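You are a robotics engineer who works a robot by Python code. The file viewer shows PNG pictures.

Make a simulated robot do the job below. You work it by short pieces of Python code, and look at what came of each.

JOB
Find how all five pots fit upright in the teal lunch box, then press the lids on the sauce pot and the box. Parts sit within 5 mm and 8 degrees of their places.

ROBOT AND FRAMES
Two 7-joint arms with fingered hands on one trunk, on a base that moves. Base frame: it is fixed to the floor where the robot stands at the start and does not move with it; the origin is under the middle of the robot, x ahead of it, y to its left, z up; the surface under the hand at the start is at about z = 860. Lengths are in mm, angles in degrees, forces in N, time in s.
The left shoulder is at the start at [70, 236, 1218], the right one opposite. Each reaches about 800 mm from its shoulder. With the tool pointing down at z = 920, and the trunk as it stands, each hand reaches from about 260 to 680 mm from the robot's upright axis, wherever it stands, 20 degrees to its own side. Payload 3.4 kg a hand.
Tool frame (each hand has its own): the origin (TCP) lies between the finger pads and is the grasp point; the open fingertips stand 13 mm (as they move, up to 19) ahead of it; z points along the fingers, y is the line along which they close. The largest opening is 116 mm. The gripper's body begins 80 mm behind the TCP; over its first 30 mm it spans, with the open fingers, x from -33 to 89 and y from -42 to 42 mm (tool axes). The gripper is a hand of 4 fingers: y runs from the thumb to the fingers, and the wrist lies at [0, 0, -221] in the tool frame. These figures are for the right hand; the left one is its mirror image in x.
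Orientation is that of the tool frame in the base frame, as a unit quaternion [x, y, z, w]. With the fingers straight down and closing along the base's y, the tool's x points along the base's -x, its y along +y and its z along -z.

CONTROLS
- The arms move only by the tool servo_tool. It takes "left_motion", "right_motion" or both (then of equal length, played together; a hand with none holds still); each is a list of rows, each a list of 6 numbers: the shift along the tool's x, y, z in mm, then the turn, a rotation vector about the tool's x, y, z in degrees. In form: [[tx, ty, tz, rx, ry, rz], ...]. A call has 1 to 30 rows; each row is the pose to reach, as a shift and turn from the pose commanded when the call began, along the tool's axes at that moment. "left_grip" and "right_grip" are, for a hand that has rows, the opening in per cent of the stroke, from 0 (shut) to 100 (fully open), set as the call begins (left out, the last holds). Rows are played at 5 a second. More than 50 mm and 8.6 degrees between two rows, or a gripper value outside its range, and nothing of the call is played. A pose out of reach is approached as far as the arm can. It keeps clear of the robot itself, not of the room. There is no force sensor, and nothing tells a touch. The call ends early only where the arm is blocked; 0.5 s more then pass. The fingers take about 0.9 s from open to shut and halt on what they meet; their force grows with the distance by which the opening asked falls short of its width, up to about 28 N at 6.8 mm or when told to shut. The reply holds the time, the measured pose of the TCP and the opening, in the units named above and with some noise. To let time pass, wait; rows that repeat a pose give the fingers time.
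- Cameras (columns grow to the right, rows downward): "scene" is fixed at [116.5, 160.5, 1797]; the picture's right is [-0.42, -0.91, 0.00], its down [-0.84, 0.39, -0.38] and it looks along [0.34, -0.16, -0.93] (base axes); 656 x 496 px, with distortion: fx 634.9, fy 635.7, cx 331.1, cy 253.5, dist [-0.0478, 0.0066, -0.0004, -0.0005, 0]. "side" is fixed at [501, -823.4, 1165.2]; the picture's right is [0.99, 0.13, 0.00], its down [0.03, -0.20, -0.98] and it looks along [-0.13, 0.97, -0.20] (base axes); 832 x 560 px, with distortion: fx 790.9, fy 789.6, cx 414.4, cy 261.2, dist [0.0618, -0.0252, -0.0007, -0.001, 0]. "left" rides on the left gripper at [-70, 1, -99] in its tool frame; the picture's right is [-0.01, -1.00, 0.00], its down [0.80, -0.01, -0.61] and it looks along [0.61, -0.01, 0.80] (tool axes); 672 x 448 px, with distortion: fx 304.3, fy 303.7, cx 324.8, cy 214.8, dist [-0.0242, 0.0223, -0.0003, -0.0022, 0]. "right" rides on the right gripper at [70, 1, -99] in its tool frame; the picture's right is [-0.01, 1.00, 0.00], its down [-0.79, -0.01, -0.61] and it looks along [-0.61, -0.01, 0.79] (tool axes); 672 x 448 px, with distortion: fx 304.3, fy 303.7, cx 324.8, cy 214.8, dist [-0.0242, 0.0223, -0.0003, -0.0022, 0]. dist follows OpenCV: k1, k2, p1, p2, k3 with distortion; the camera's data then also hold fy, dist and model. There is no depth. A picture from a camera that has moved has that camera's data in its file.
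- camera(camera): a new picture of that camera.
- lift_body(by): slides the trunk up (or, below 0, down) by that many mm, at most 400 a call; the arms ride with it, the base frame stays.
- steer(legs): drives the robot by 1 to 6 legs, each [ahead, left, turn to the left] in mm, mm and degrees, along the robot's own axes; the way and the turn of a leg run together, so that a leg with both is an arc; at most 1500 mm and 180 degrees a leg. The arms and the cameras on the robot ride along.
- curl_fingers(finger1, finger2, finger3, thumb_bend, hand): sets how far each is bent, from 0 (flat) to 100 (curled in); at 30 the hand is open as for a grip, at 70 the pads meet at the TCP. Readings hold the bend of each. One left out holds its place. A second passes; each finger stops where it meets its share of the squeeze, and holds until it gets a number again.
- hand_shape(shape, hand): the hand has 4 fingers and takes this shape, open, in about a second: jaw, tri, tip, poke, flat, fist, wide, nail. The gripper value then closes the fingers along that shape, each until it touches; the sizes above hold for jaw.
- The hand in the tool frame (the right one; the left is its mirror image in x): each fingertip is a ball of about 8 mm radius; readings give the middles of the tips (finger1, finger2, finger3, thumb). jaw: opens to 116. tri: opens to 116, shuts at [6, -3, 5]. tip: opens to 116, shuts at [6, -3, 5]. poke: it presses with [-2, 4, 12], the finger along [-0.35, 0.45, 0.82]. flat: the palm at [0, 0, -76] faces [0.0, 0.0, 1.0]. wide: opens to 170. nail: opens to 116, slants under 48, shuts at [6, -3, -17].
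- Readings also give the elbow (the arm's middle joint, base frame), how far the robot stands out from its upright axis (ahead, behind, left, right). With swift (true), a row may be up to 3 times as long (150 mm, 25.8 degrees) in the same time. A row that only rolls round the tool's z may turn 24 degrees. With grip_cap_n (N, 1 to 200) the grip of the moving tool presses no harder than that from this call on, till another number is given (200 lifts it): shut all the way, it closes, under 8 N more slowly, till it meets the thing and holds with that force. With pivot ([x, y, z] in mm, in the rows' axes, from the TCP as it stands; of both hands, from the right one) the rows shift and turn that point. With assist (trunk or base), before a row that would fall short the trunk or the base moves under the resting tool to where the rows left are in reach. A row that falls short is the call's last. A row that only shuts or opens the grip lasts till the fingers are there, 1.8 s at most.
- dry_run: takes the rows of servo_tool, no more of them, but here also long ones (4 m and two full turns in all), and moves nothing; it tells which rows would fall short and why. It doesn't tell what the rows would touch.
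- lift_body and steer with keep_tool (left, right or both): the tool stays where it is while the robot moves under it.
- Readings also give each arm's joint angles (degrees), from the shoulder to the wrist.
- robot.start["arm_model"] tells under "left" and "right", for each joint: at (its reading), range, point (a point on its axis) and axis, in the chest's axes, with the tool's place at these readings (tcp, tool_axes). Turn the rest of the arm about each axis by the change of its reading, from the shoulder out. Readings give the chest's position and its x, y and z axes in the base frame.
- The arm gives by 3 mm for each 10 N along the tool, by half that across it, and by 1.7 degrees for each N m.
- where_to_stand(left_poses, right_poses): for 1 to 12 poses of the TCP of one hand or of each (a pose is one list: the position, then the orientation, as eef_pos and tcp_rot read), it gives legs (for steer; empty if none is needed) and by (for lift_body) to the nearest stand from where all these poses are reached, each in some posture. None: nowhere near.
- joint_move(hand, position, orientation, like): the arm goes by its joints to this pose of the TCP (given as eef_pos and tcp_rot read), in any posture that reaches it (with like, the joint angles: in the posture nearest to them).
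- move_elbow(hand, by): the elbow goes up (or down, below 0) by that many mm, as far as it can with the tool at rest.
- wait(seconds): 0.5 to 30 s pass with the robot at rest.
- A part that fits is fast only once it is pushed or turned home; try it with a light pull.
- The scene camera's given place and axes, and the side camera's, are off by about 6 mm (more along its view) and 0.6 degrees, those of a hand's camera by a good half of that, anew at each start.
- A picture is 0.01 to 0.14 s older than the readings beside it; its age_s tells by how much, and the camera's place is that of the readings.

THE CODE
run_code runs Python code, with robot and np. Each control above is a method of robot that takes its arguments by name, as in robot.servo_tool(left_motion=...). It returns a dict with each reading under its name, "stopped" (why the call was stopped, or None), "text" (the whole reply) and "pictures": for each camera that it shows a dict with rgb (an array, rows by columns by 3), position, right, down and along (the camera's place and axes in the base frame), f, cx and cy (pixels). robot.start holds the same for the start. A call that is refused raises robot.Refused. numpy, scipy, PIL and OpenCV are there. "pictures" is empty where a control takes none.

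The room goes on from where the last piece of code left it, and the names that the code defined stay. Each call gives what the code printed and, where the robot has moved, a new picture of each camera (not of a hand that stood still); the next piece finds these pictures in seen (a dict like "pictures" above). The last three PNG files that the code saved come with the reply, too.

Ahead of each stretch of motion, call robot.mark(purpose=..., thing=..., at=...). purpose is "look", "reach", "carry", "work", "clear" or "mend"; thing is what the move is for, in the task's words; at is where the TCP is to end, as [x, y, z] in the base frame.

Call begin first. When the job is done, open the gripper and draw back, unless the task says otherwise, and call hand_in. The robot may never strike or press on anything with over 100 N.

Request:
begin()

```text
The code runs in /workdir/runs/start0.
t: 0.0
left_eef_pos: [528.9, 191.4, 1139.1]
left_tcp_rot: [0.0, 1.0, 0.001, 0.0]
left_finger_gap: 115.7
left_shape: jaw
left_bend: [30.0, 30.0, 30.0, 30.0]
left_fingertips: [[-19.2, 66.6, 5.5], [19.4, 65.7, 5.3], [18.5, -66.3, 4.5], [-18.8, -65.4, 5.0]]
left_joint angles: [96.2, 35.7, -73.1, 80.2, -88.4, 111.0, -44.5]
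left_elbow: [306.3, 374.8, 1256.2]
right_eef_pos: [463.1, -170.3, 1134.6]
right_tcp_rot: [0.0, 1.0, 0.0, -0.001]
right_finger_gap: 116.0
right_shape: jaw
right_bend: [30.0, 30.0, 30.0, 30.0]
right_fingertips: [[19.1, 65.7, 4.3], [-19.2, 66.1, 4.7], [-19.4, -66.2, 5.3], [18.3, -66.1, 4.5]]
right_joint angles: [88.7, 39.9, -63.7, 99.3, -86.8, 115.2, 149.9]
right_elbow: [299.0, -392.5, 1225.4]
trunk travel left (down, up): [-725.0, 215.0]
robot x, y, heading: [2.7, -2.4, 0.4]
stands out: [624.0, 263.0, 447.0, 466.0]
chest position: [5.0, -0.8, 1217.8]
chest axes: [[1.0, 0.0, -0.0032], [0.0, 1.0, 0.0], [0.0032, 0.0, 1.0]]
at 0 s; pictures: scene, right, left, side
```

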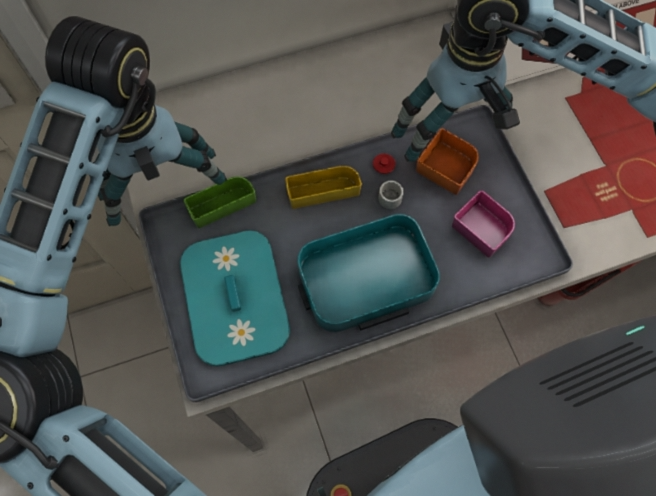

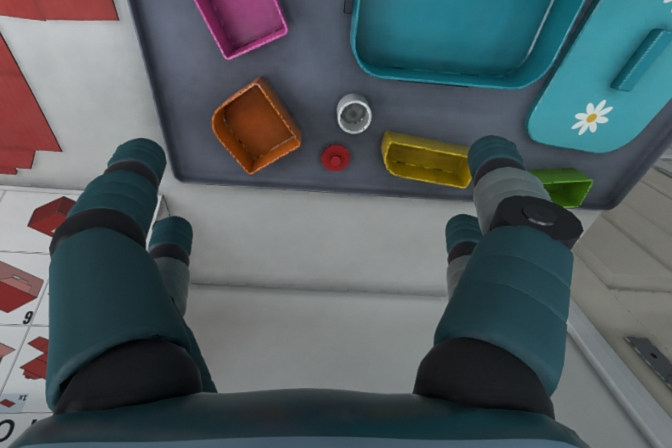

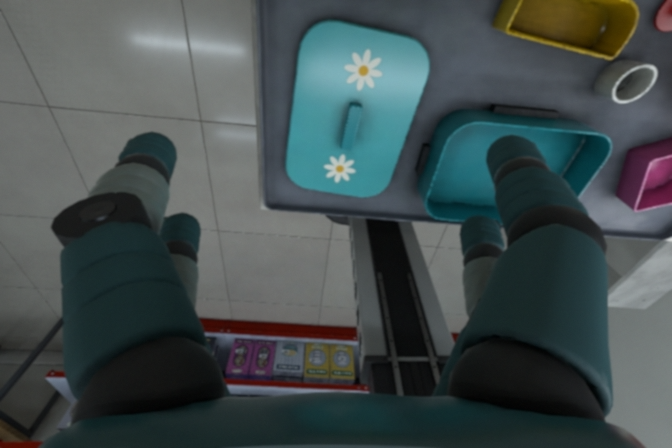

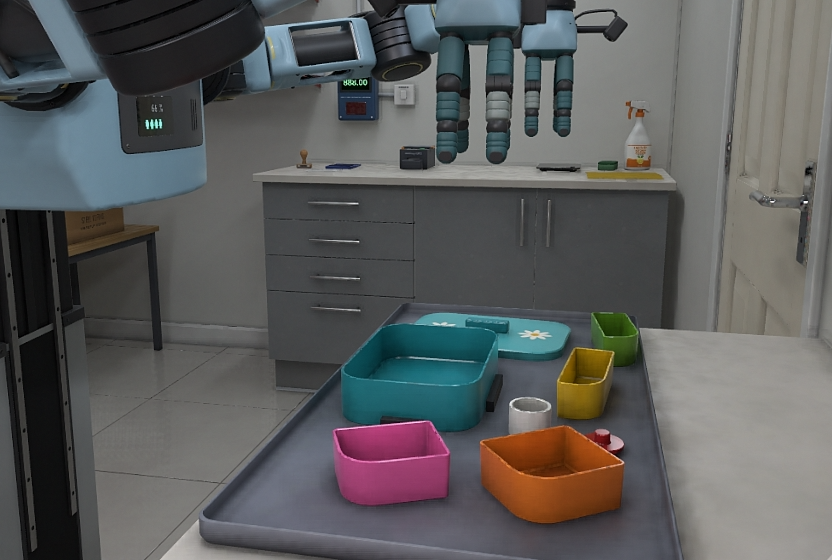

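```python
import cv2, json
from PIL import Image
S=robot.start
print(S.keys())
for k,p in S['pictures'].items():
    print(k,{a:(b if a!='rgb' else b.shape) for a,b in p.items()})
print(S['arm_model'])
def crop(img,x0,y0,x1,y1,s,name):
    im=cv2.resize(np.ascontiguousarray(img[y0:y1,x0:x1]),None,fx=s,fy=s,interpolation=cv2.INTER_CUBIC)
    Image.fromarray(im).save(name)
P=S['pictures']
crop(P['scene']['rgb'],270,110,540,350,5,'a.png')
crop(P['side']['rgb'],300,290,680,540,4,'b.png')
crop(P['right']['rgb'],170,0,620,220,3,'c.png')
```

```text
dict_keys(['stopped', 'text', 't', 'left_eef_pos', 'left_tcp_rot', 'left_finger_gap', 'left_shape', 'left_bend', 'left_fingertips', 'left_joint angles', 'left_elbow', 'right_eef_pos', 'right_tcp_rot', 'right_finger_gap', 'right_shape', 'right_bend', 'right_fingertips', 'right_joint angles', 'right_elbow', 'trunk travel left (down, up)', 'robot x, y, heading', 'stands out', 'chest position', 'chest axes', 'pictures', 'arm_model'])
scene {'position': array([ 116.5,  160.5, 1797. ]), 'right': array([-0.4179, -0.9085,  0.    ]), 'down': array([-0.8418,  0.3872, -0.376 ]), 'along': array([ 0.3416, -0.1571, -0.9266]), 'f': 634.9, 'cx': 331.1, 'cy': 253.5, 'fy': 635.7, 'dist': array([-0.0478,  0.0066, -0.0004, -0.0005,  0.    ]), 'model': 'radial', 'age_s': 0.04, 'rgb': (496, 656, 3)}
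right {'position': array([ 392.7, -170.5, 1233.1]), 'right': array([9.2e-03, 1.0e+00, 7.0e-04]), 'down': array([ 0.7956, -0.0077,  0.6057]), 'along': array([ 0.6058, -0.005 , -0.7956]), 'f': 304.3, 'cx': 324.8, 'cy': 214.8, 'fy': 303.7, 'dist': array([-0.0242,  0.0223, -0.0003, -0.0022,  0.    ]), 'model': 'radial', 'age_s': 0.036, 'rgb': (448, 672, 3)}
left {'position': array([ 596.9,  192.8, 1238.3]), 'right': array([ 9.8e-03, -1.0e+00, -4.0e-04]), 'down': array([-0.7936, -0.008 ,  0.6084]), 'along': array([-0.6083, -0.0056, -0.7936]), 'f': 304.3, 'cx': 324.8, 'cy': 214.8, 'fy': 303.7, 'dist': array([-0.0242,  0.0223, -0.0003, -0.0022,  0.    ]), 'model': 'radial', 'age_s': 0.038, 'rgb': (448, 672, 3)}
side {'position': array([ 501. , -823.4, 1165.2]), 'right': array([0.9912, 0.1327, 0.    ]), 'down': array([ 0.0268, -0.1999, -0.9794]), 'along': array([-0.13  ,  0.9708, -0.2017]), 'f': 790.9, 'cx': 414.4, 'cy': 261.2, 'fy': 789.6, 'dist': array([ 0.0618, -0.0252, -0.0007, -0.001 ,  0.    ]), 'model': 'radial', 'age_s': 0.04, 'rgb': (560, 832, 3)}
{'left': {'at': [96.23, 35.7, -73.13, 80.17, -88.42, 110.96, -44.48], 'range': [[-66.0, 170.0], [-23.0, 147.0], [-147.0, 147.0], [2.0, 144.0], [-164.0, 164.0], [-115.0, 115.0], [-172.0, 172.0]], 'point': [[66.1, 169.2, 0.3], [66.1, 236.1, 0.3], [132.3, 284.0, 7.8], [301.8, 373.4, 35.2], [385.4, 329.0, 71.1], [520.1, 191.5, 145.6], [520.4, 191.6, 90.6]], 'axis': [[0.0, -1.0, 0.0], [-0.1118, 0.0, 0.9937], [-0.807, -0.5835, -0.0908], [0.2752, -0.2356, -0.9321], [-0.6526, 0.6661, -0.3611], [0.7132, 0.7009, 0.0037], [-0.0052, -0.0001, 1.0]], 'slides': [False, False, False, False, False, False, False], 'tcp': [521.2, 191.6, -75.8], 'tool_axes': [[-1.0, -0.0004, -0.0052], [-0.0004, 1.0, 0.0001], [0.0052, 0.0001, -1.0]]}, 'right': {'at':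 [88.69, 39.88, -63.67, 99.3, -86.82, 115.24, 149.87], 'range': [[-66.0, 170.0], [-23.0, 147.0], [-147.0, 147.0], [2.0, 144.0], [-164.0, 164.0], [-115.0, 115.0], [-172.0, 172.0]], 'point': [[66.1, -169.2, 0.3], [66.1, -236.1, 0.3], [129.0, -288.7, -0.9], [292.6, -391.7, 8.6], [360.9, -330.7, 51.8], [454.1, -169.3, 140.3], [454.4, -169.3, 85.3]], 'axis': [[0.0, -1.0, 0.0], [-0.0197, 0.0, -0.9998], [0.7672, -0.6412, -0.0151], [-0.2667, -0.3403, 0.9017], [0.4517, 0.7823, 0.4289], [-0.8648, 0.502, -0.0048], [0.0055, -0.0001, -1.0]], 'slides': [False, False, False, False, False, False, False], 'tcp': [455.3, -169.3, -81.1], 'tool_axes': [[-1.0, 0.0001, -0.0055], [0.0001, 1.0, -0.0001], [0.0055, -0.0001, -1.0]]}}
at 0 s; pictures: a.png, b.png, c.png
```

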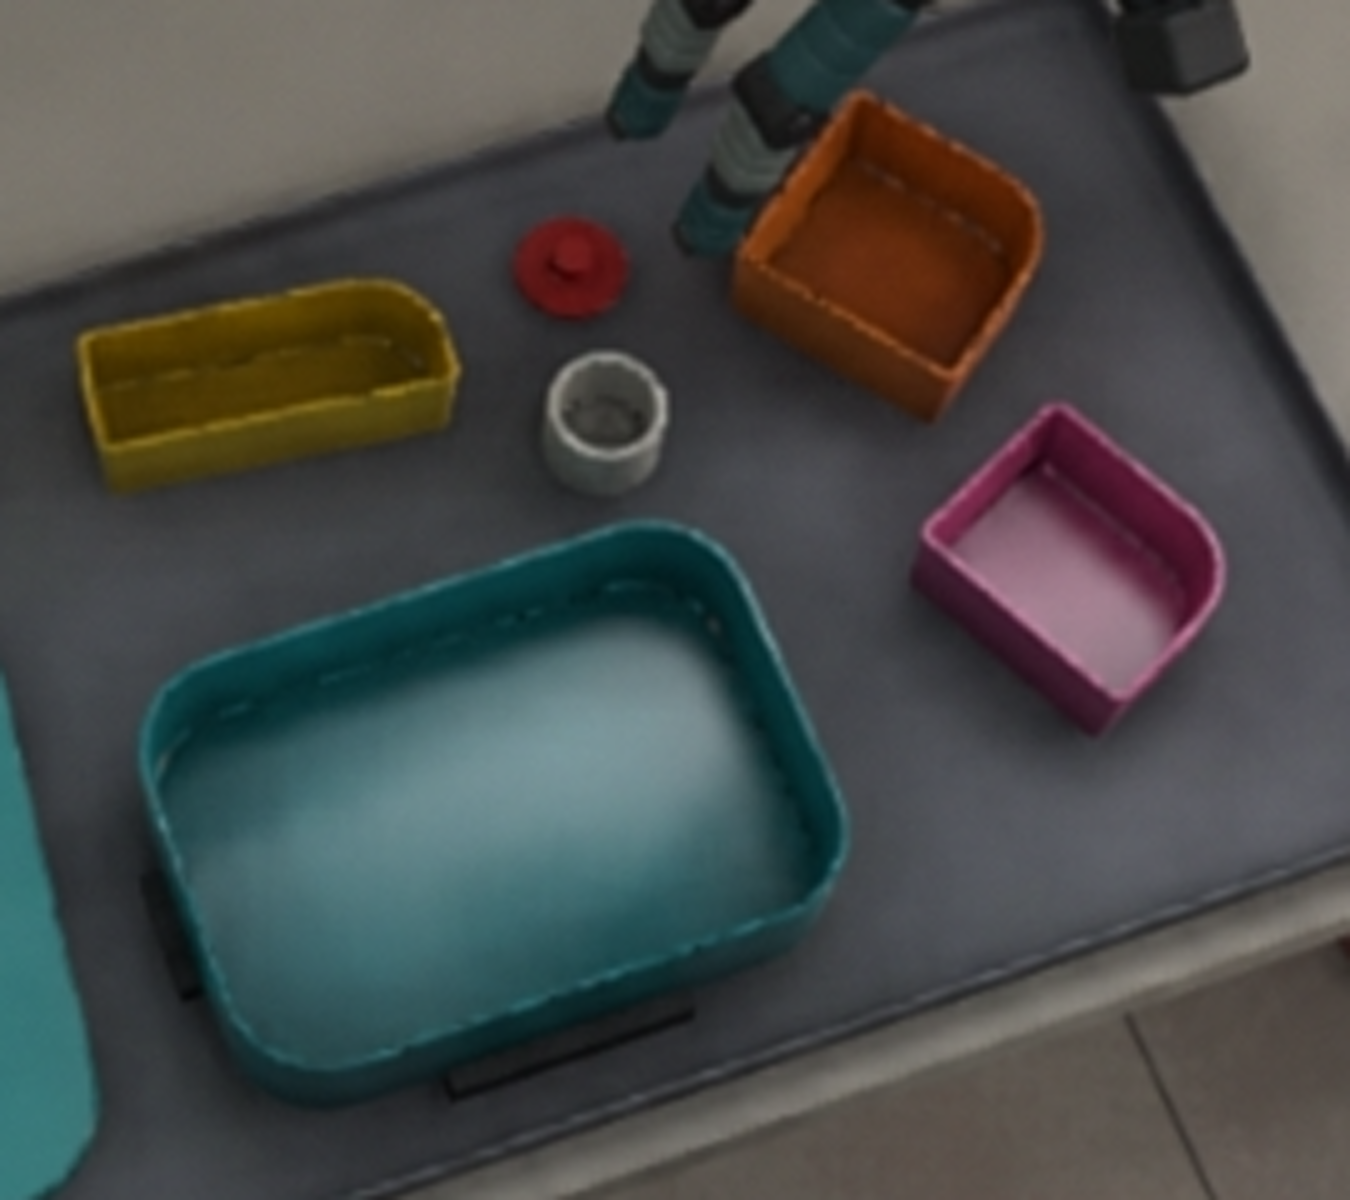

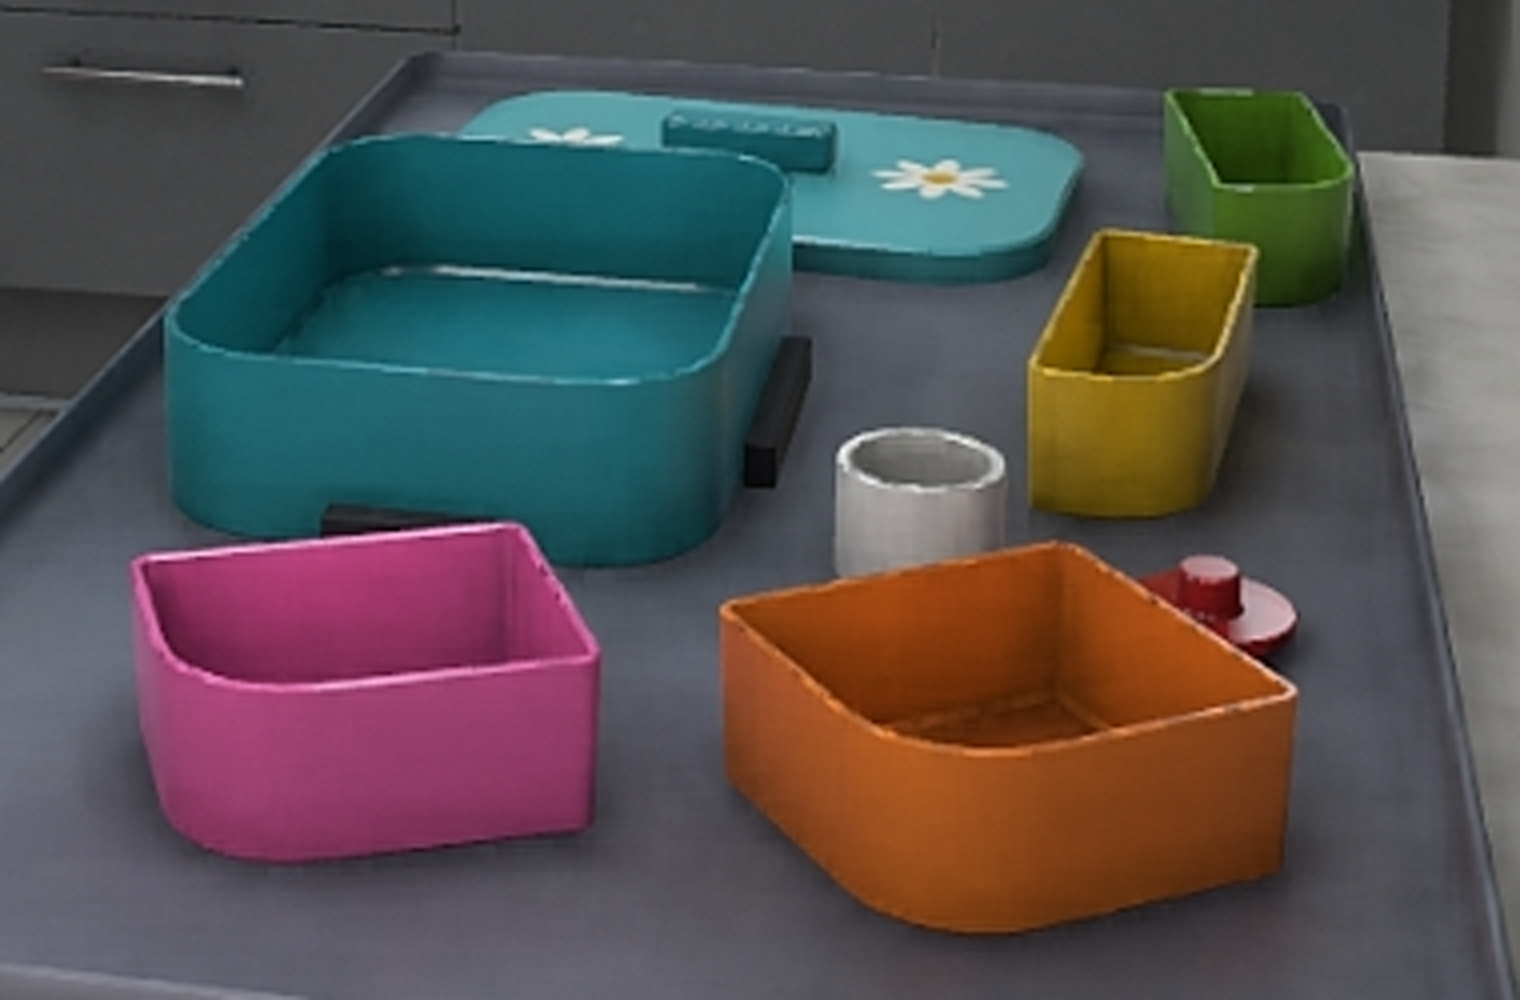

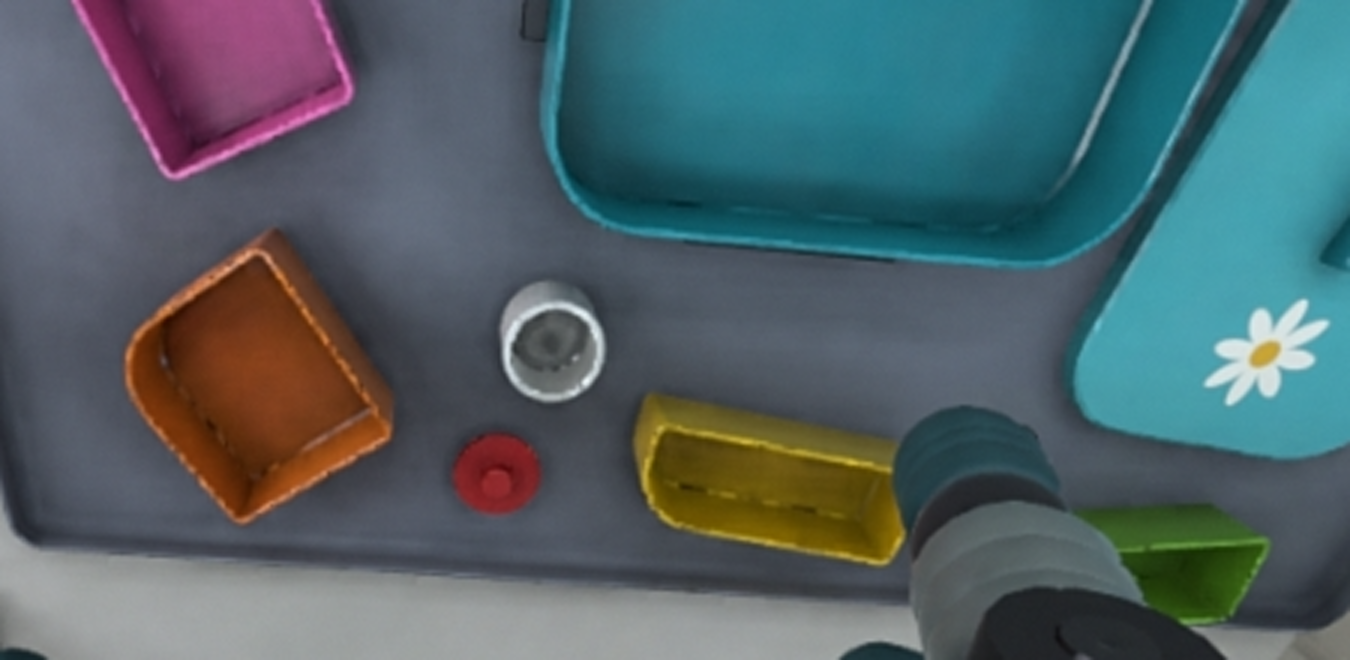

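```python
def snap(cam,n=6):
    ps=[robot.camera(camera=cam)['pictures'][cam] for _ in range(n)]
    p=dict(ps[0]); p['rgb']=np.mean([q['rgb'].astype(np.float32) for q in ps],0)
    for k in ['position','right','down','along']:
        p[k]=np.mean([q[k] for q in ps],0)
    return p
P0={c:snap(c) for c in ['scene','side','left','right']}
def u8(a): return np.clip(a,0,255).astype(np.uint8)
def crop(img,x0,y0,x1,y1,s,name,gain=1.0):
    im=cv2.resize(np.ascontiguousarray(img[y0:y1,x0:x1]).astype(np.float32),None,fx=s,fy=s,interpolation=cv2.INTER_CUBIC)
    Image.fromarray(u8(im*gain)).save(name)
def camR(p):
    R=np.array([p['right'],p['down'],p['along']],float)
    U,_,V=np.linalg.svd(R); return U@V
def proj(p,X):
    X=np.atleast_2d(X); c=(X-p['position'])@camR(p).T
    x=c[:,0]/c[:,2]; y=c[:,1]/c[:,2]; k1,k2,p1,p2,k3=p['dist']
    r2=x*x+y*y; f=1+k1*r2+k2*r2*r2+k3*r2**3
    xd=x*f+2*p1*x*y+p2*(r2+2*x*x); yd=y*f+p1*(r2+2*y*y)+2*p2*x*y
    return np.c_[p['f']*xd+p['cx'],p['fy']*yd+p['cy']]
def ray(p,uv):
    uv=np.atleast_2d(np.array(uv,float))
    K=np.array([[p['f'],0,p['cx']],[0,p['fy'],p['cy']],[0,0,1]])
    n=cv2.undistortPoints(uv.reshape(-1,1,2),K,np.array(p['dist'],float)).reshape(-1,2)
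    d=np.c_[n,np.ones(len(n))]@camR(p); return d/np.linalg.norm(d,axis=1)[:,None]
def back(p,uv,z):
    d=ray(p,uv); t=(z-p['position'][2])/d[:,2]; return p['position']+d*t[:,None]
def tri(obs):
    A=np.zeros((3,3));b=np.zeros(3)
    for p,uv in obs:
        d=ray(p,uv)[0]; M=np.eye(3)-np.outer(d,d); A+=M; b+=M@p['position']
    X=np.linalg.solve(A,b)
    return X,[np.round(proj(p,X)[0]-uv,1) for p,uv in obs]
crop(P0['scene']['rgb'],130,160,330,410,6,'a.png',1.3)
crop(P0['left']['rgb'],250,0,672,250,3.5,'b.png',1.3)
crop(P0['scene']['rgb'],340,110,540,280,7,'c.png',1.3)
for c in P0: print(c,P0[c]['position'],P0[c]['along'])
```

```text
scene [ 116.5  160.5 1797. ] [ 0.3416 -0.1571 -0.9266]
side [ 501.  -823.4 1165.2] [-0.13    0.9708 -0.2017]
left [ 596.9  192.8 1238.3] [-0.6083 -0.0056 -0.7936]
right [ 392.7 -170.5 1233.1] [ 0.6058 -0.005  -0.7956]
at 0 s; pictures: a.png, b.png, c.png
```

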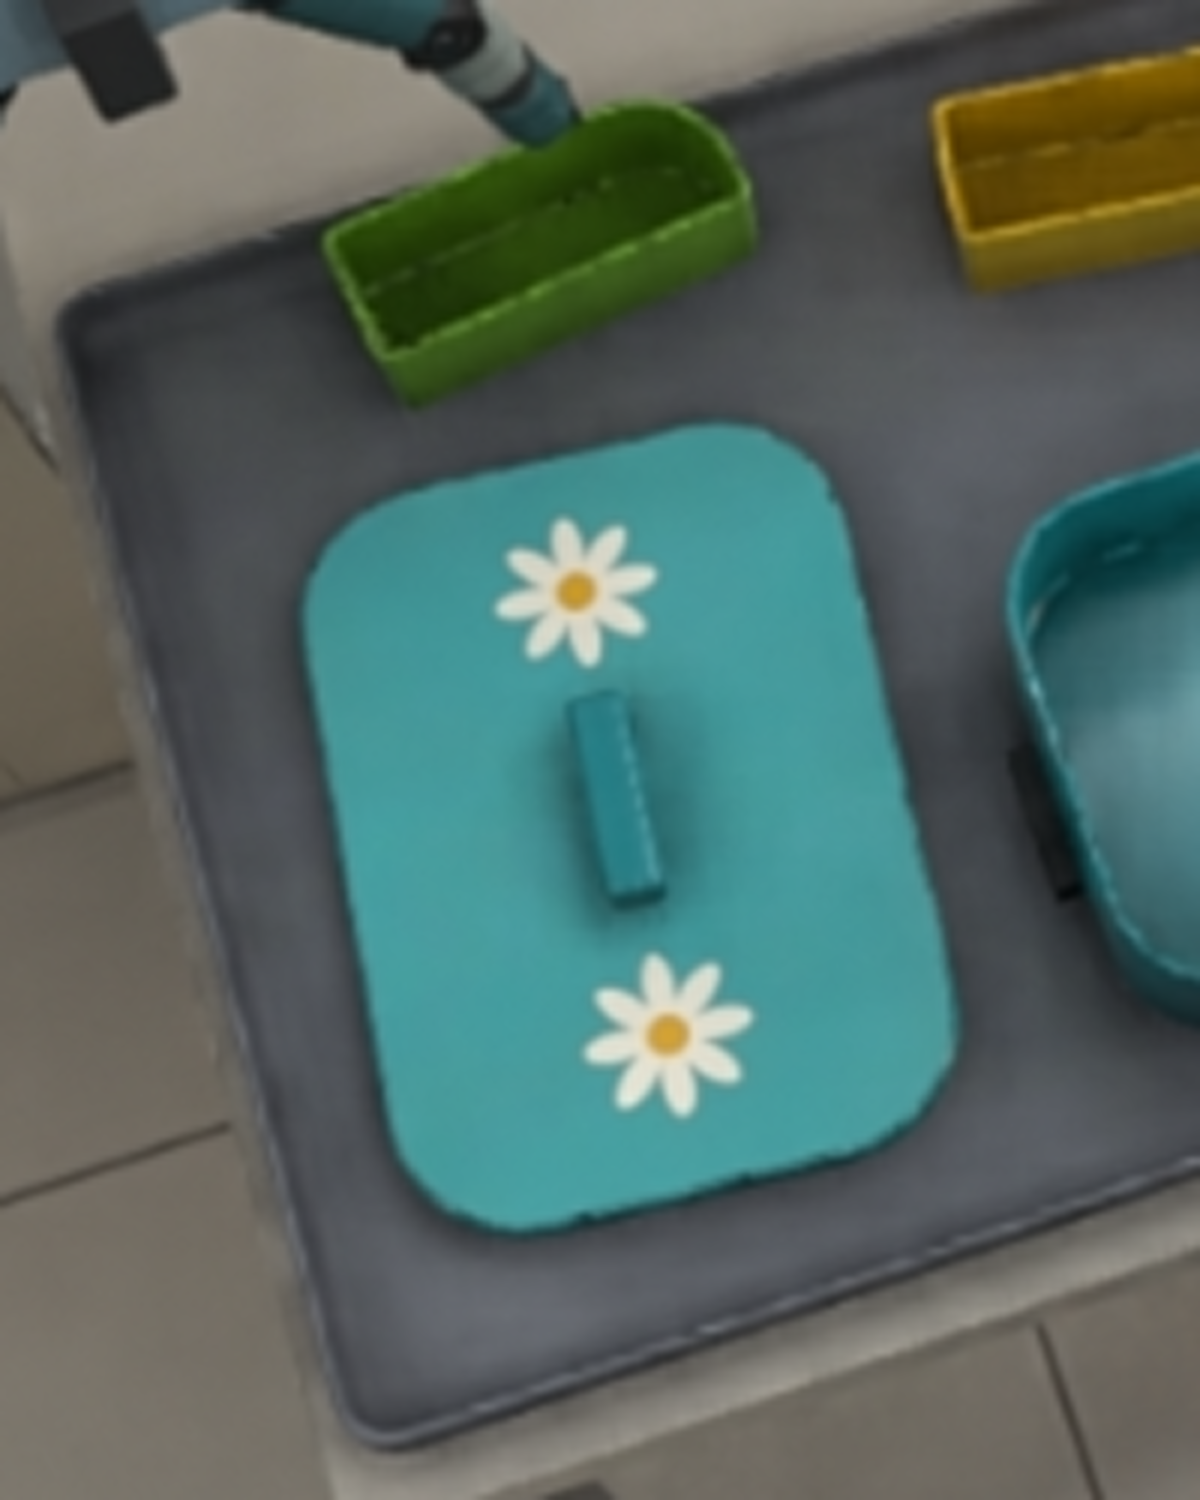

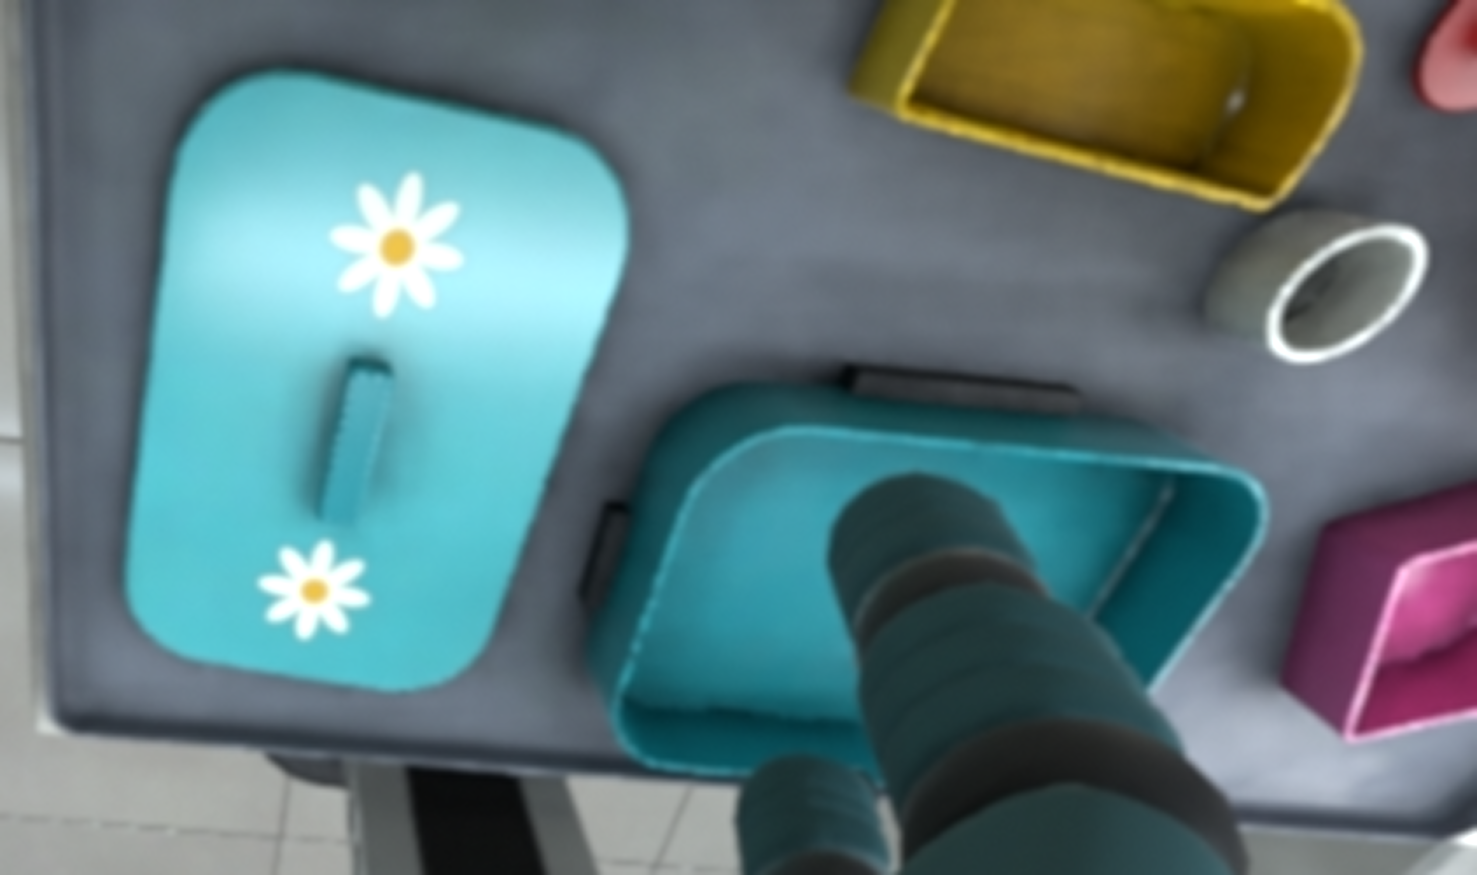

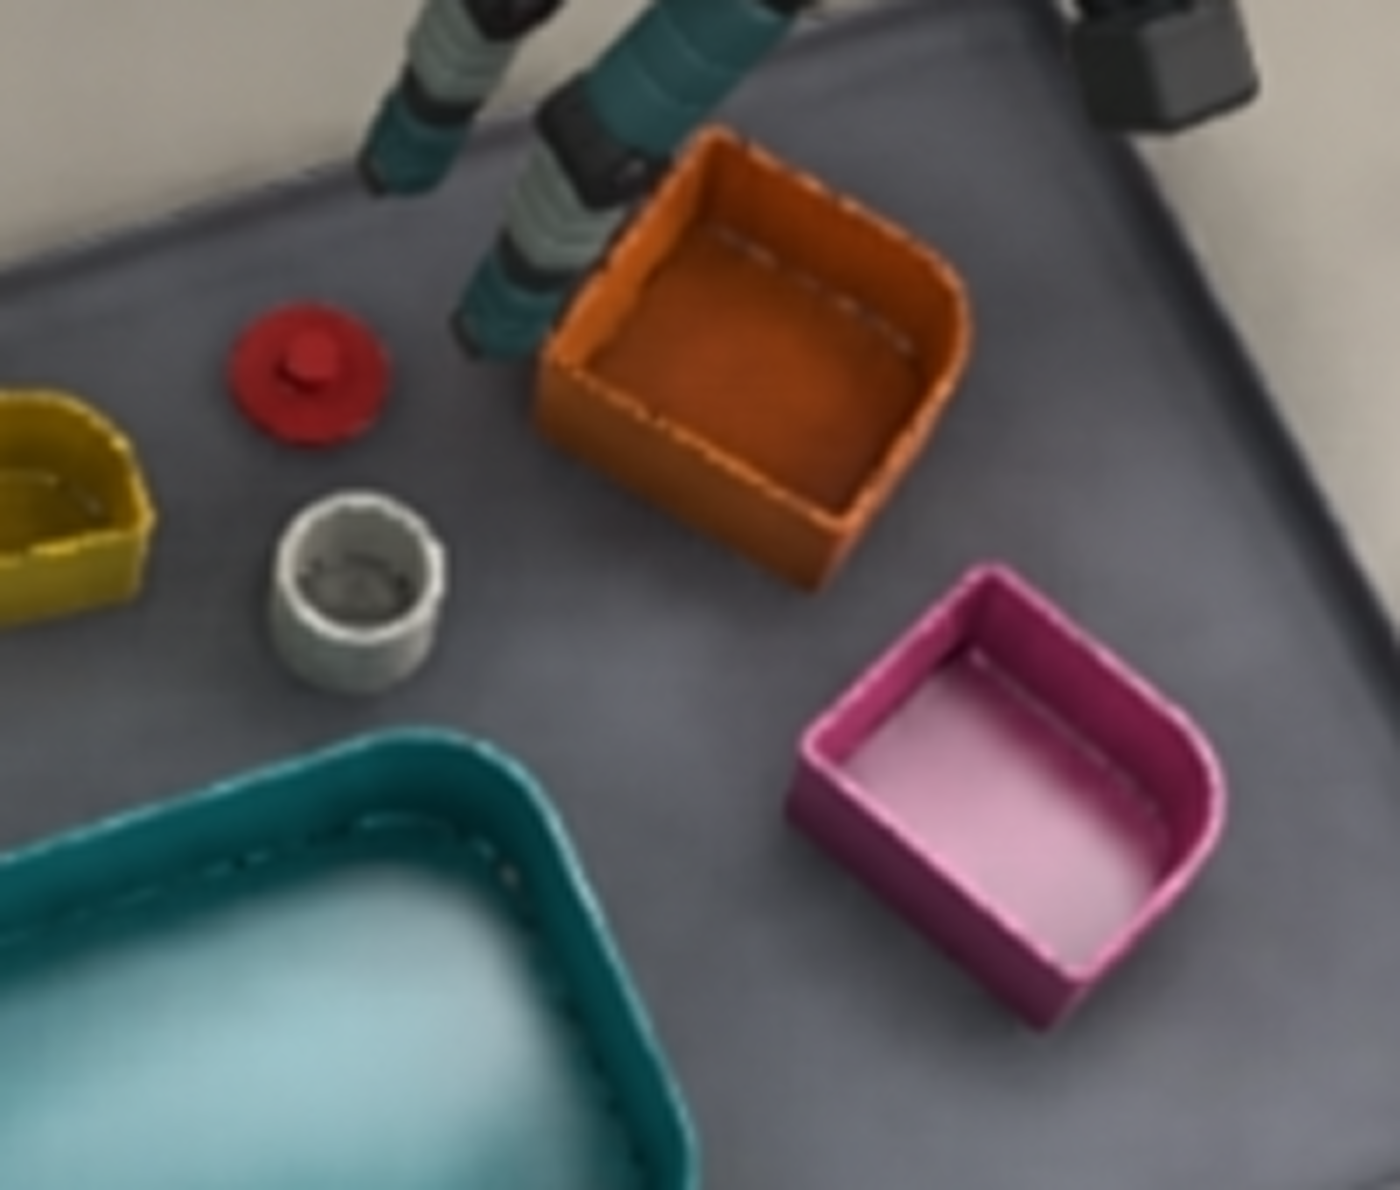

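```python
from scipy.optimize import least_squares
from scipy.spatial.transform import Rotation as Rot
def cc(x0,y0,s): return lambda X,Y:np.array([x0+(X+.5)/s-.5,y0+(Y+.5)/s-.5])
sc7=cc(340,110,7);sc5=cc(270,110,5);sc6=cc(130,160,6);sd=cc(300,290,4);rt=cc(170,0,3);lf=cc(250,0,3.5)
OBS={
'Oa':{'scene':sc7(715,135),'side':sd(1294,690),'right':rt(242,518)},
'Ob':{'scene':sc7(553,357),'side':sd(1058,545),'right':rt(388,432)},
'Oc':{'scene':sc7(838,523),'side':sd(726,607),'right':rt(260,250)},
'Pa':{'scene':sc7(988,573),'side':sd(596,652),'right':rt(175,174)},
'Pb':{'scene':sc7(808,748),'side':sd(517,525),'right':rt(348,93),'left':lf(1405,568)},
'Pc':{'scene':sc7(1077,977),'side':sd(136,561),'left':lf(1352,737)},
'Ya':{'scene':sc5(85,340),'side':sd(1254,247),'right':rt(885,560)},
'Yb':{'scene':sc5(108,447),'side':sd(1105,233),'left':lf(903,112)},
'Yc':{'scene':sc5(456,375),'side':sd(1033,368),'right':rt(655,425),'left':lf(1267,205)},
'Ga':{'scene':sc6(330,240),'side':sd(1302,93)},
'Gb':{'scene':sc6(392,358),'side':sd(1169,93),'right':rt(1266,542)},
'Gc':{'scene':sc6(748,190),'side':sd(1215,185)},
'D1':{'scene':sc6(577,592),'side':sd(940,178),'right':rt(1265,353),'left':lf(397,247)},
'D2':{'scene':sc6(668,1034),'left':lf(314,590)},
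'S':{'scene':sc7(360,566),'side':sd(921,459),'right':rt(553,350),'left':lf(1347,293)},
'K':{'scene':sc7(313,352),'side':sd(1210,570),'right':rt(496,482)},
}
def adj(p,d):
    q=dict(p); R=camR(p); R2=Rot.from_rotvec(np.radians(d[3:6])).as_matrix()@R
    q['right'],q['down'],q['along']=R2; q['position']=p['position']+d[:3]@R; return q
cams=['scene','side','left','right']
names=list(OBS)
X0=np.array([tri([(P0[c],uv) for c,uv in OBS[n].items()])[0] for n in names])
sig={'scene':[4,4,6,.4,.4,.4],'side':[4,4,6,.4,.4,.4],'left':[2,2,3,.3,.3,.3],'right':[2,2,3,.3,.3,.3]}
def res(v):
    D=v[:24].reshape(4,6);X=v[24:].reshape(-1,3);r=[]
    Q={c:adj(P0[c],D[i]) for i,c in enumerate(cams)}
    for n,x in zip(names,X):
        for c,uv in OBS[n].items(): r+=list((proj(Q[c],x)[0]-uv)/0.5)
    for i,c in enumerate(cams): r+=list(D[i]/sig[c])
    return np.array(r)
o=least_squares(res,np.r_[np.zeros(24),X0.ravel()])
D=o.x[:24].reshape(4,6);X=o.x[24:].reshape(-1,3)
np.set_printoptions(precision=2,suppress=True,linewidth=160)
print(D,np.std(o.fun[:-24])*.5)
PT=dict(zip(names,X))
for n,x0 in zip(names,X0):print(n,PT[n],x0)
for k in 'OPYG':
    a,b,c=[PT[k+j] for j in 'abc']; print(k,np.linalg.norm(a-b),np.linalg.norm(c-b),np.degrees(np.arctan2(*(a-b)[1::-1])),np.degrees(np.arctan2(*(c-b)[1::-1])))
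```

```text
[[ 2.97 -3.48 -7.96 -0.16 -0.23  0.33]
 [-0.71  0.12 -3.96 -0.09  0.14 -0.08]
 [ 1.7  -0.71  2.36 -0.27  0.35 -0.01]
 [ 3.03  0.06 -0.06  0.05  0.12  0.25]] 0.3911313436294749
Oa [ 579.62 -262.9   901.09] [ 579.13 -259.49  897.61]
Ob [ 540.56 -199.82  900.66] [ 541.05 -196.19  896.61]
Oc [ 473.91 -239.93  900.65] [ 473.98 -235.91  896.83]
Pa [ 449.98 -264.61  900.99] [ 449.43 -260.57  897.3 ]
Pb [ 427.34 -205.44  900.81] [ 427.02 -203.18  900.72]
Pc [ 353.16 -234.06  900.89] [ 353.37 -228.37  901.16]
Ya [601.65  10.4  899.64] [603.31  14.83 894.89]
Yb [562.64  17.81 899.57] [562.51  21.21 898.33]
Yc [539.28 -94.31 899.69] [539.57 -92.82 898.33]
Ga [633.53 174.14 898.89] [634.5  180.89 894.88]
Gb [592.98 170.97 898.96] [595.21 176.65 894.49]
Gc [597.75  67.04 900.05] [598.87  74.42 896.06]
D1 [521.43 150.14 873.72] [521.78 152.83 871.49]
D2 [399.86 172.09 874.03] [398.01 175.42 875.99]
S [ 513.22 -136.92  892.83] [ 513.1  -134.7   891.59]
K [ 575.55 -156.65  878.22] [ 576.32 -152.93  873.75]
O 74.19571260897986 77.79141337718863 -58.233631731225984 -148.95557497230385
P 63.35210058531473 79.5062484836104 -69.06381359449965 -158.90220617834535
Y 39.711792378512904 114.53577020416785 -10.75804257753173 -101.7687881727278
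G 40.681276196558436 104.04195125133297 4.469422953862414 -87.36850308231904
at 0 s; pictures: none, as the robot has not moved
```

```python
Q0={c:adj(P0[c],D[i]) for i,c in enumerate(cams)}
def ortho(p,z,xr,yr,s=3):
    # image: up=+x, left=+y
    xs=np.arange(xr[1],xr[0],-1/s); ys=np.arange(yr[1],yr[0],-1/s)
    XX,YY=np.meshgrid(xs,ys,indexing='ij')
    W=np.c_[XX.ravel(),YY.ravel(),np.full(XX.size,z)]
    uv=proj(p,W).astype(np.float32)
    uv[((W-p['position'])@camR(p)[2])<10]=-10
    return cv2.remap(p['rgb'].astype(np.float32),uv[:,0].reshape(XX.shape),uv[:,1].reshape(XX.shape),cv2.INTER_CUBIC)
def grid(im,xr,yr,s,step=20):
    im=u8(im).copy()
    for x in np.arange(np.ceil(xr[0]/step)*step,xr[1],step):
        r=int(round((xr[1]-x)*s)); cv2.line(im,(0,r),(12,r),(255,255,255),1); cv2.putText(im,str(int(x)),(14,r+4),0,.4,(255,255,255),1)
        for y in np.arange(np.ceil(yr[0]/step)*step,yr[1],step):
            cv2.circle(im,(int(round((yr[1]-y)*s)),r),1,(255,255,255),-1)
    for y in np.arange(np.ceil(yr[0]/step)*step,yr[1],step):
        c=int(round((yr[1]-y)*s)); cv2.line(im,(c,0),(c,12),(255,255,255),1); cv2.putText(im,str(int(y)),(c-12,24),0,.4,(255,255,255),1)
    return im
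xr=(290,670);yr=(-320,270)
for c,n in [('scene','a'),('right','b'),('left','c')]:
    Image.fromarray(grid(ortho(Q0[c],900.5,xr,yr,2.5)*1.2,xr,yr,2.5)).save(n+'.png')
```

```text
at 0 s; pictures: a.png, b.png, c.png
```

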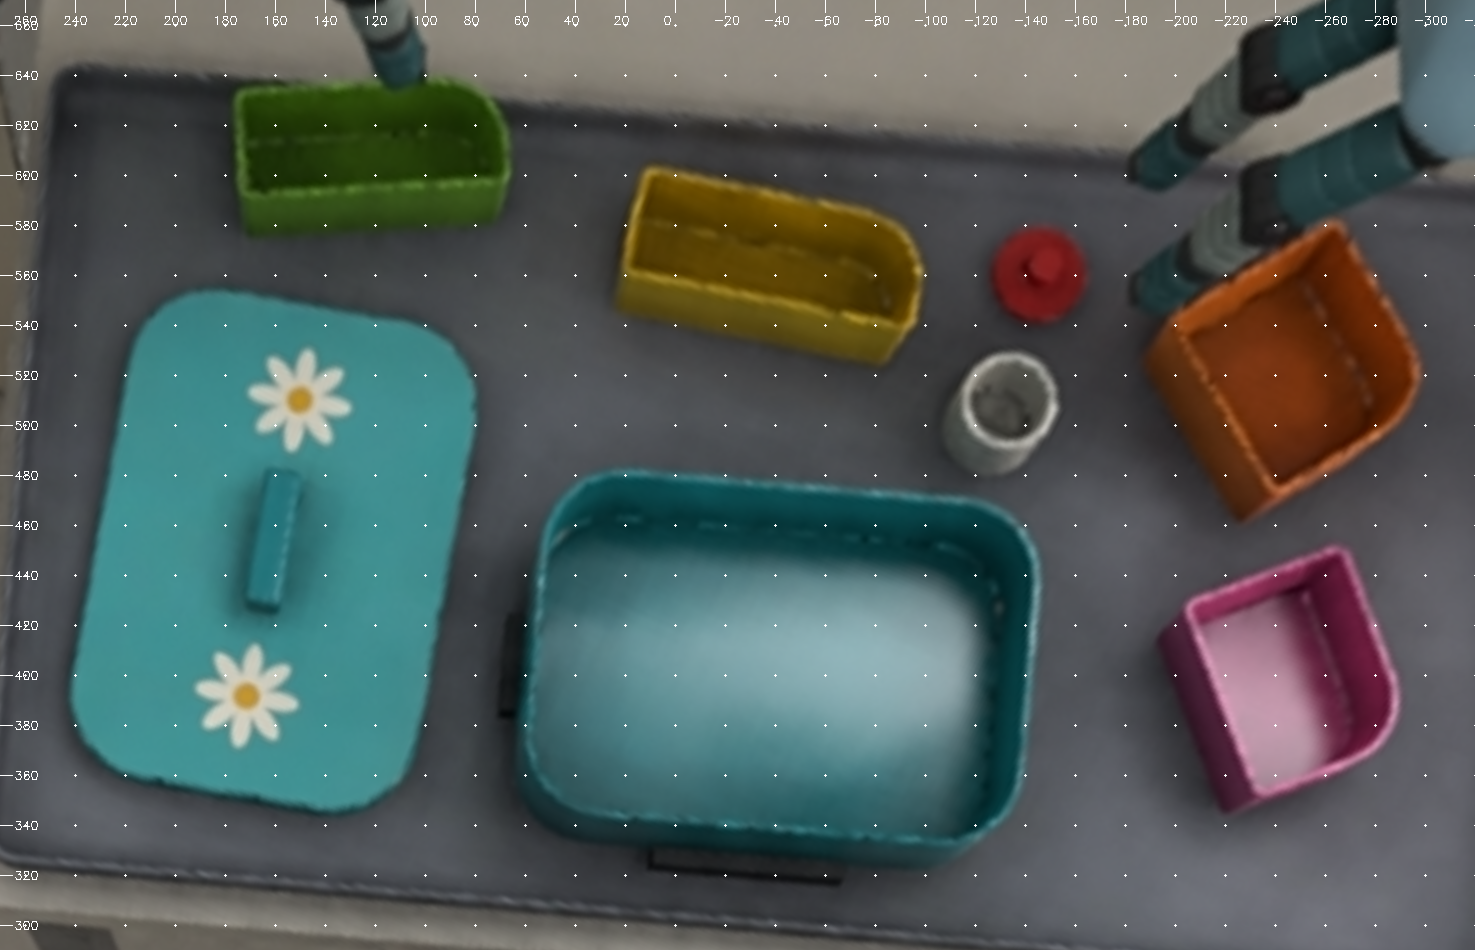

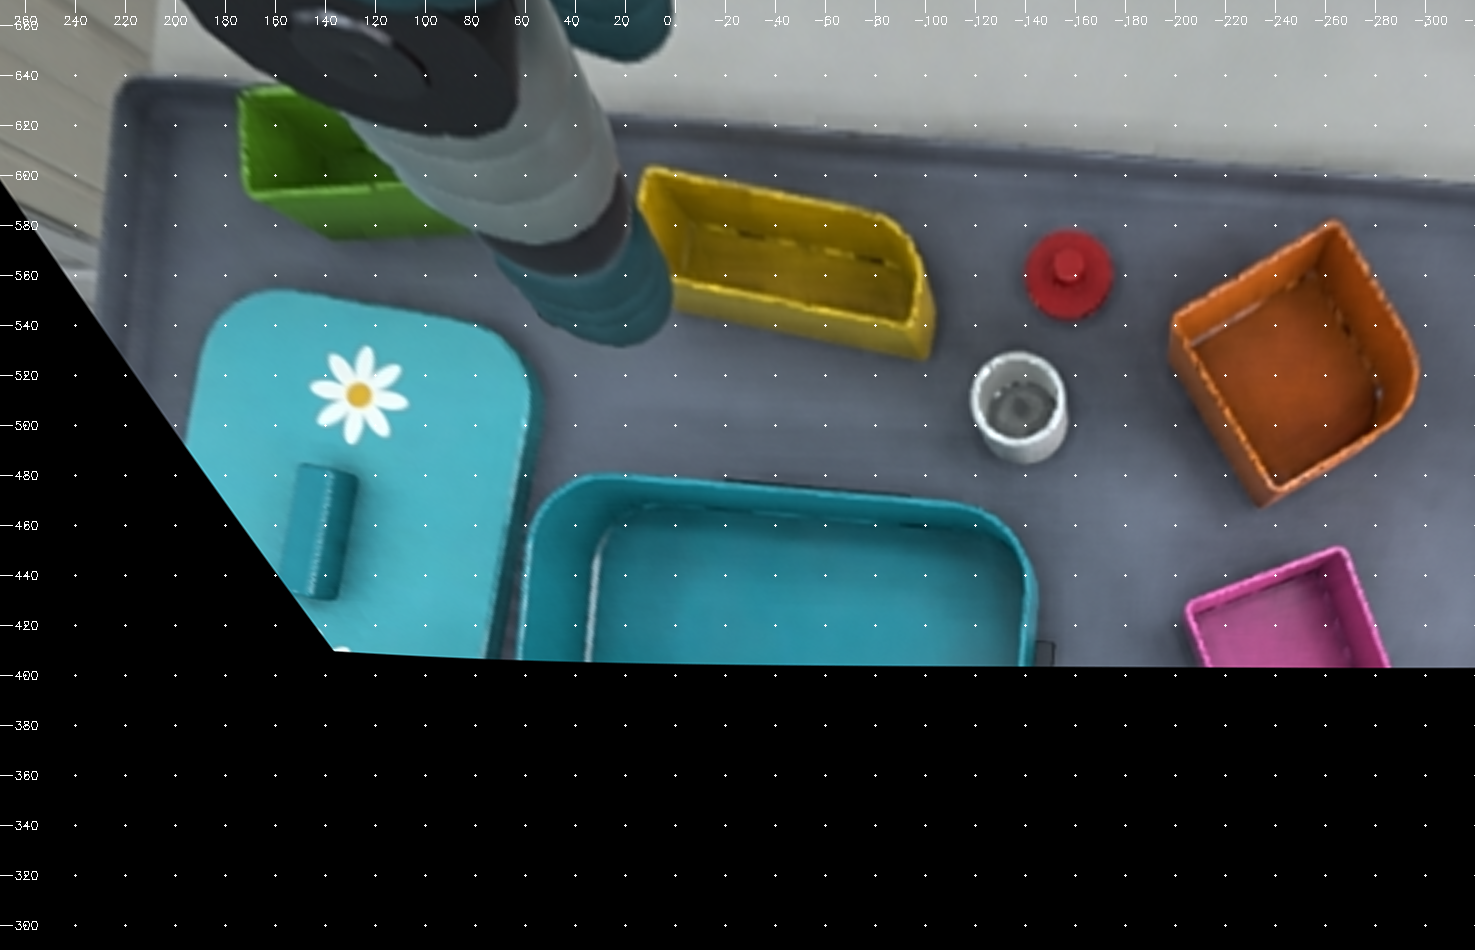

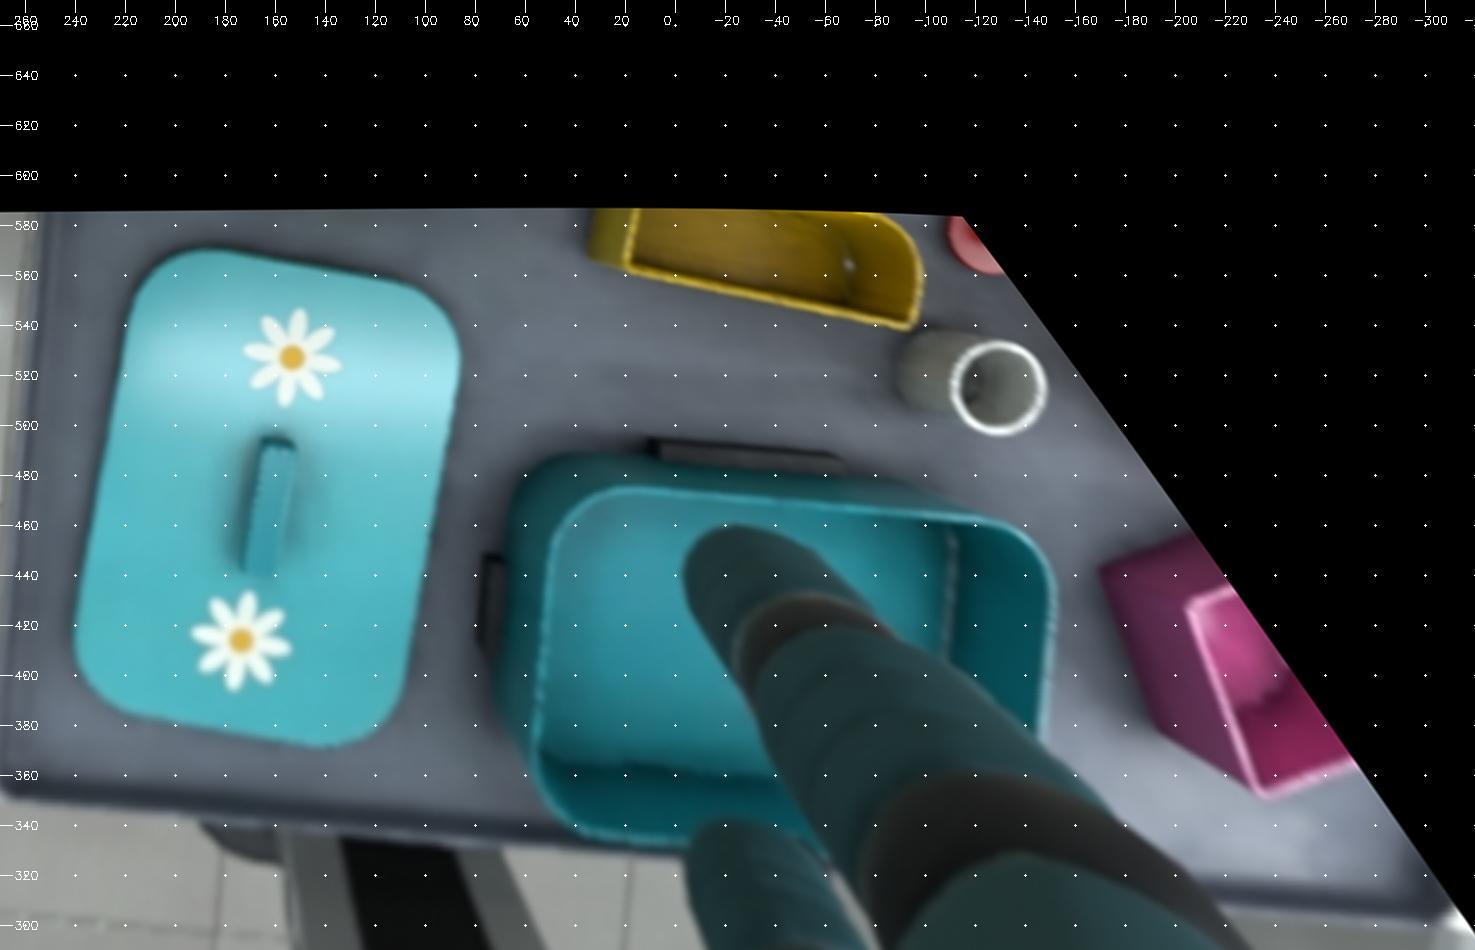

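```python
lib=r'''
import numpy as np, cv2
from PIL import Image
from scipy.optimize import least_squares
from scipy.spatial.transform import Rotation as Rot
from scipy.ndimage import map_coordinates, gaussian_filter1d
def outline(a,b,rs,ns=10,na=6):
    # CCW from +x side; rs radii at (+,+),(-,+),(-,-),(+,-). returns pts,normals
    P=[];N=[]
    sg=[(1,1),(-1,1),(-1,-1),(1,-1)]
    cs=[np.array([s[0]*(a/2-r),s[1]*(b/2-r)]) for s,r in zip(sg,rs)]
    for i in range(4):
        n=np.array([np.cos(i*np.pi/2),np.sin(i*np.pi/2)])
        p0=cs[i-1]+rs[i-1]*n; p1=cs[i]+rs[i]*n
        for t in (np.arange(ns)+.5)/ns: P.append(p0+(p1-p0)*t);N.append(n)
        for t in (np.arange(na)+.5)/na:
            an=(i+t)*np.pi/2; m=np.array([np.cos(an),np.sin(an)]); P.append(cs[i]+rs[i]*m);N.append(m)
    return np.array(P),np.array(N)
def circle(r,n=32):
    an=np.arange(n)*2*np.pi/n; N=np.c_[np.cos(an),np.sin(an)]; return r*N,N
def Rz(d):
    c,s=np.cos(np.radians(d)),np.sin(np.radians(d)); return np.array([[c,-s,0],[s,c,0],[0,0,1.]])
def shape2d(m):
    if m['kind']=='pot': return outline(m['a'],m['b'],[m['R'],m['r'],m['r'],m['r']],12,6)
    if m['kind']=='box': return outline(m['a'],m['b'],[m['R']]*4,20,6)
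    if m['kind']=='cyl': return circle(m['a']/2)
def mR(m):
    return Rot.from_rotvec(np.radians([m.get('tx',0),m.get('ty',0),0])).as_matrix()@Rz(m['yaw'])
def curve(m,which):
    # origin of the model: centre of the top
    P,N=shape2d(m)
    off,dz={'top':(0,0),'mid':(-m['w']/2,0),'in':(-m['w'],0),'bot':(-m.get('tp',0),-m['h'])}[which]
    L=np.c_[P+off*N,np.full(len(P),dz)]; R=mR(m)
    return L@R.T+[m['x'],m['y'],m['z']], np.c_[N,np.zeros(len(N))]@R.T
'''
exec(lib)
def mk(k,**kw):
    a,b,c=[PT[k+j] for j in 'abc']; ce=(a+c)/2
    return dict(kind='pot',x=ce[0],y=ce[1],z=900.4,yaw=np.degrees(np.arctan2(*(c-b)[1::-1])),a=np.linalg.norm(c-b)+3.5,b=np.linalg.norm(a-b)+3.5,R=27,r=3,w=2,h=38,tp=0,**kw)
M={'orange':mk('O'),'pink':mk('P'),'yellow':mk('Y'),'green':mk('G'),
 'box':dict(kind='box',x=407,y=-42.5,z=909,yaw=-93.7,a=196,b=138,R=32,w=2.4,h=47,tp=0),
 'lid':dict(kind='box',x=460.6,y=161.1,z=874,yaw=-10.2,a=202,b=143,R=35,w=2.4,h=12,tp=0),
 'sauce':dict(kind='cyl',x=513.2,y=-136.9,z=892.8,yaw=0,a=37,w=3,h=30,tp=0),
 'cap':dict(kind='cyl',x=575.5,y=-156.6,z=869,yaw=0,a=37,w=3,h=3,tp=0),
 'knob':dict(kind='cyl',x=575.5,y=-156.6,z=878.2,yaw=0,a=13,w=3,h=9,tp=0)}
def overlay(p,models,box,s,name,gain=1.2,extra=None):
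    x0,y0,x1,y1=box
    im=u8(cv2.resize(np.ascontiguousarray(p['rgb'][y0:y1,x0:x1]).astype(np.float32),None,fx=s,fy=s,interpolation=cv2.INTER_CUBIC)*gain).copy()
    for m in models:
        for wh,col in [('top',(255,255,255)),('bot',(0,255,255))]:
            X,_=curve(m,wh)
            if (((X-p['position'])@camR(p)[2])<15).any(): continue
            uv=(proj(p,X)-[x0,y0]+.5)*s-.5
            for q in uv:
                if np.abs(q).max()<1e4: cv2.circle(im,(int(round(q[0]*16)),int(round(q[1]*16))),20,col,-1,cv2.LINE_AA,4)
    if extra is not None:
        for q in (extra-[x0,y0]+.5)*s-.5: cv2.circle(im,(int(round(q[0]*16)),int(round(q[1]*16))),24,(255,0,0),-1,cv2.LINE_AA,4)
    Image.fromarray(im).save(name)
overlay(Q0['side'],M.values(),(320,300,660,540),4.5,'a.png')
overlay(Q0['scene'],M.values(),(170,120,530,380),4.3,'b.png')
overlay(Q0['right'],M.values(),(180,0,672,220),3.2,'c.png')
```

```text
at 0 s; pictures: a.png, b.png, c.png
```

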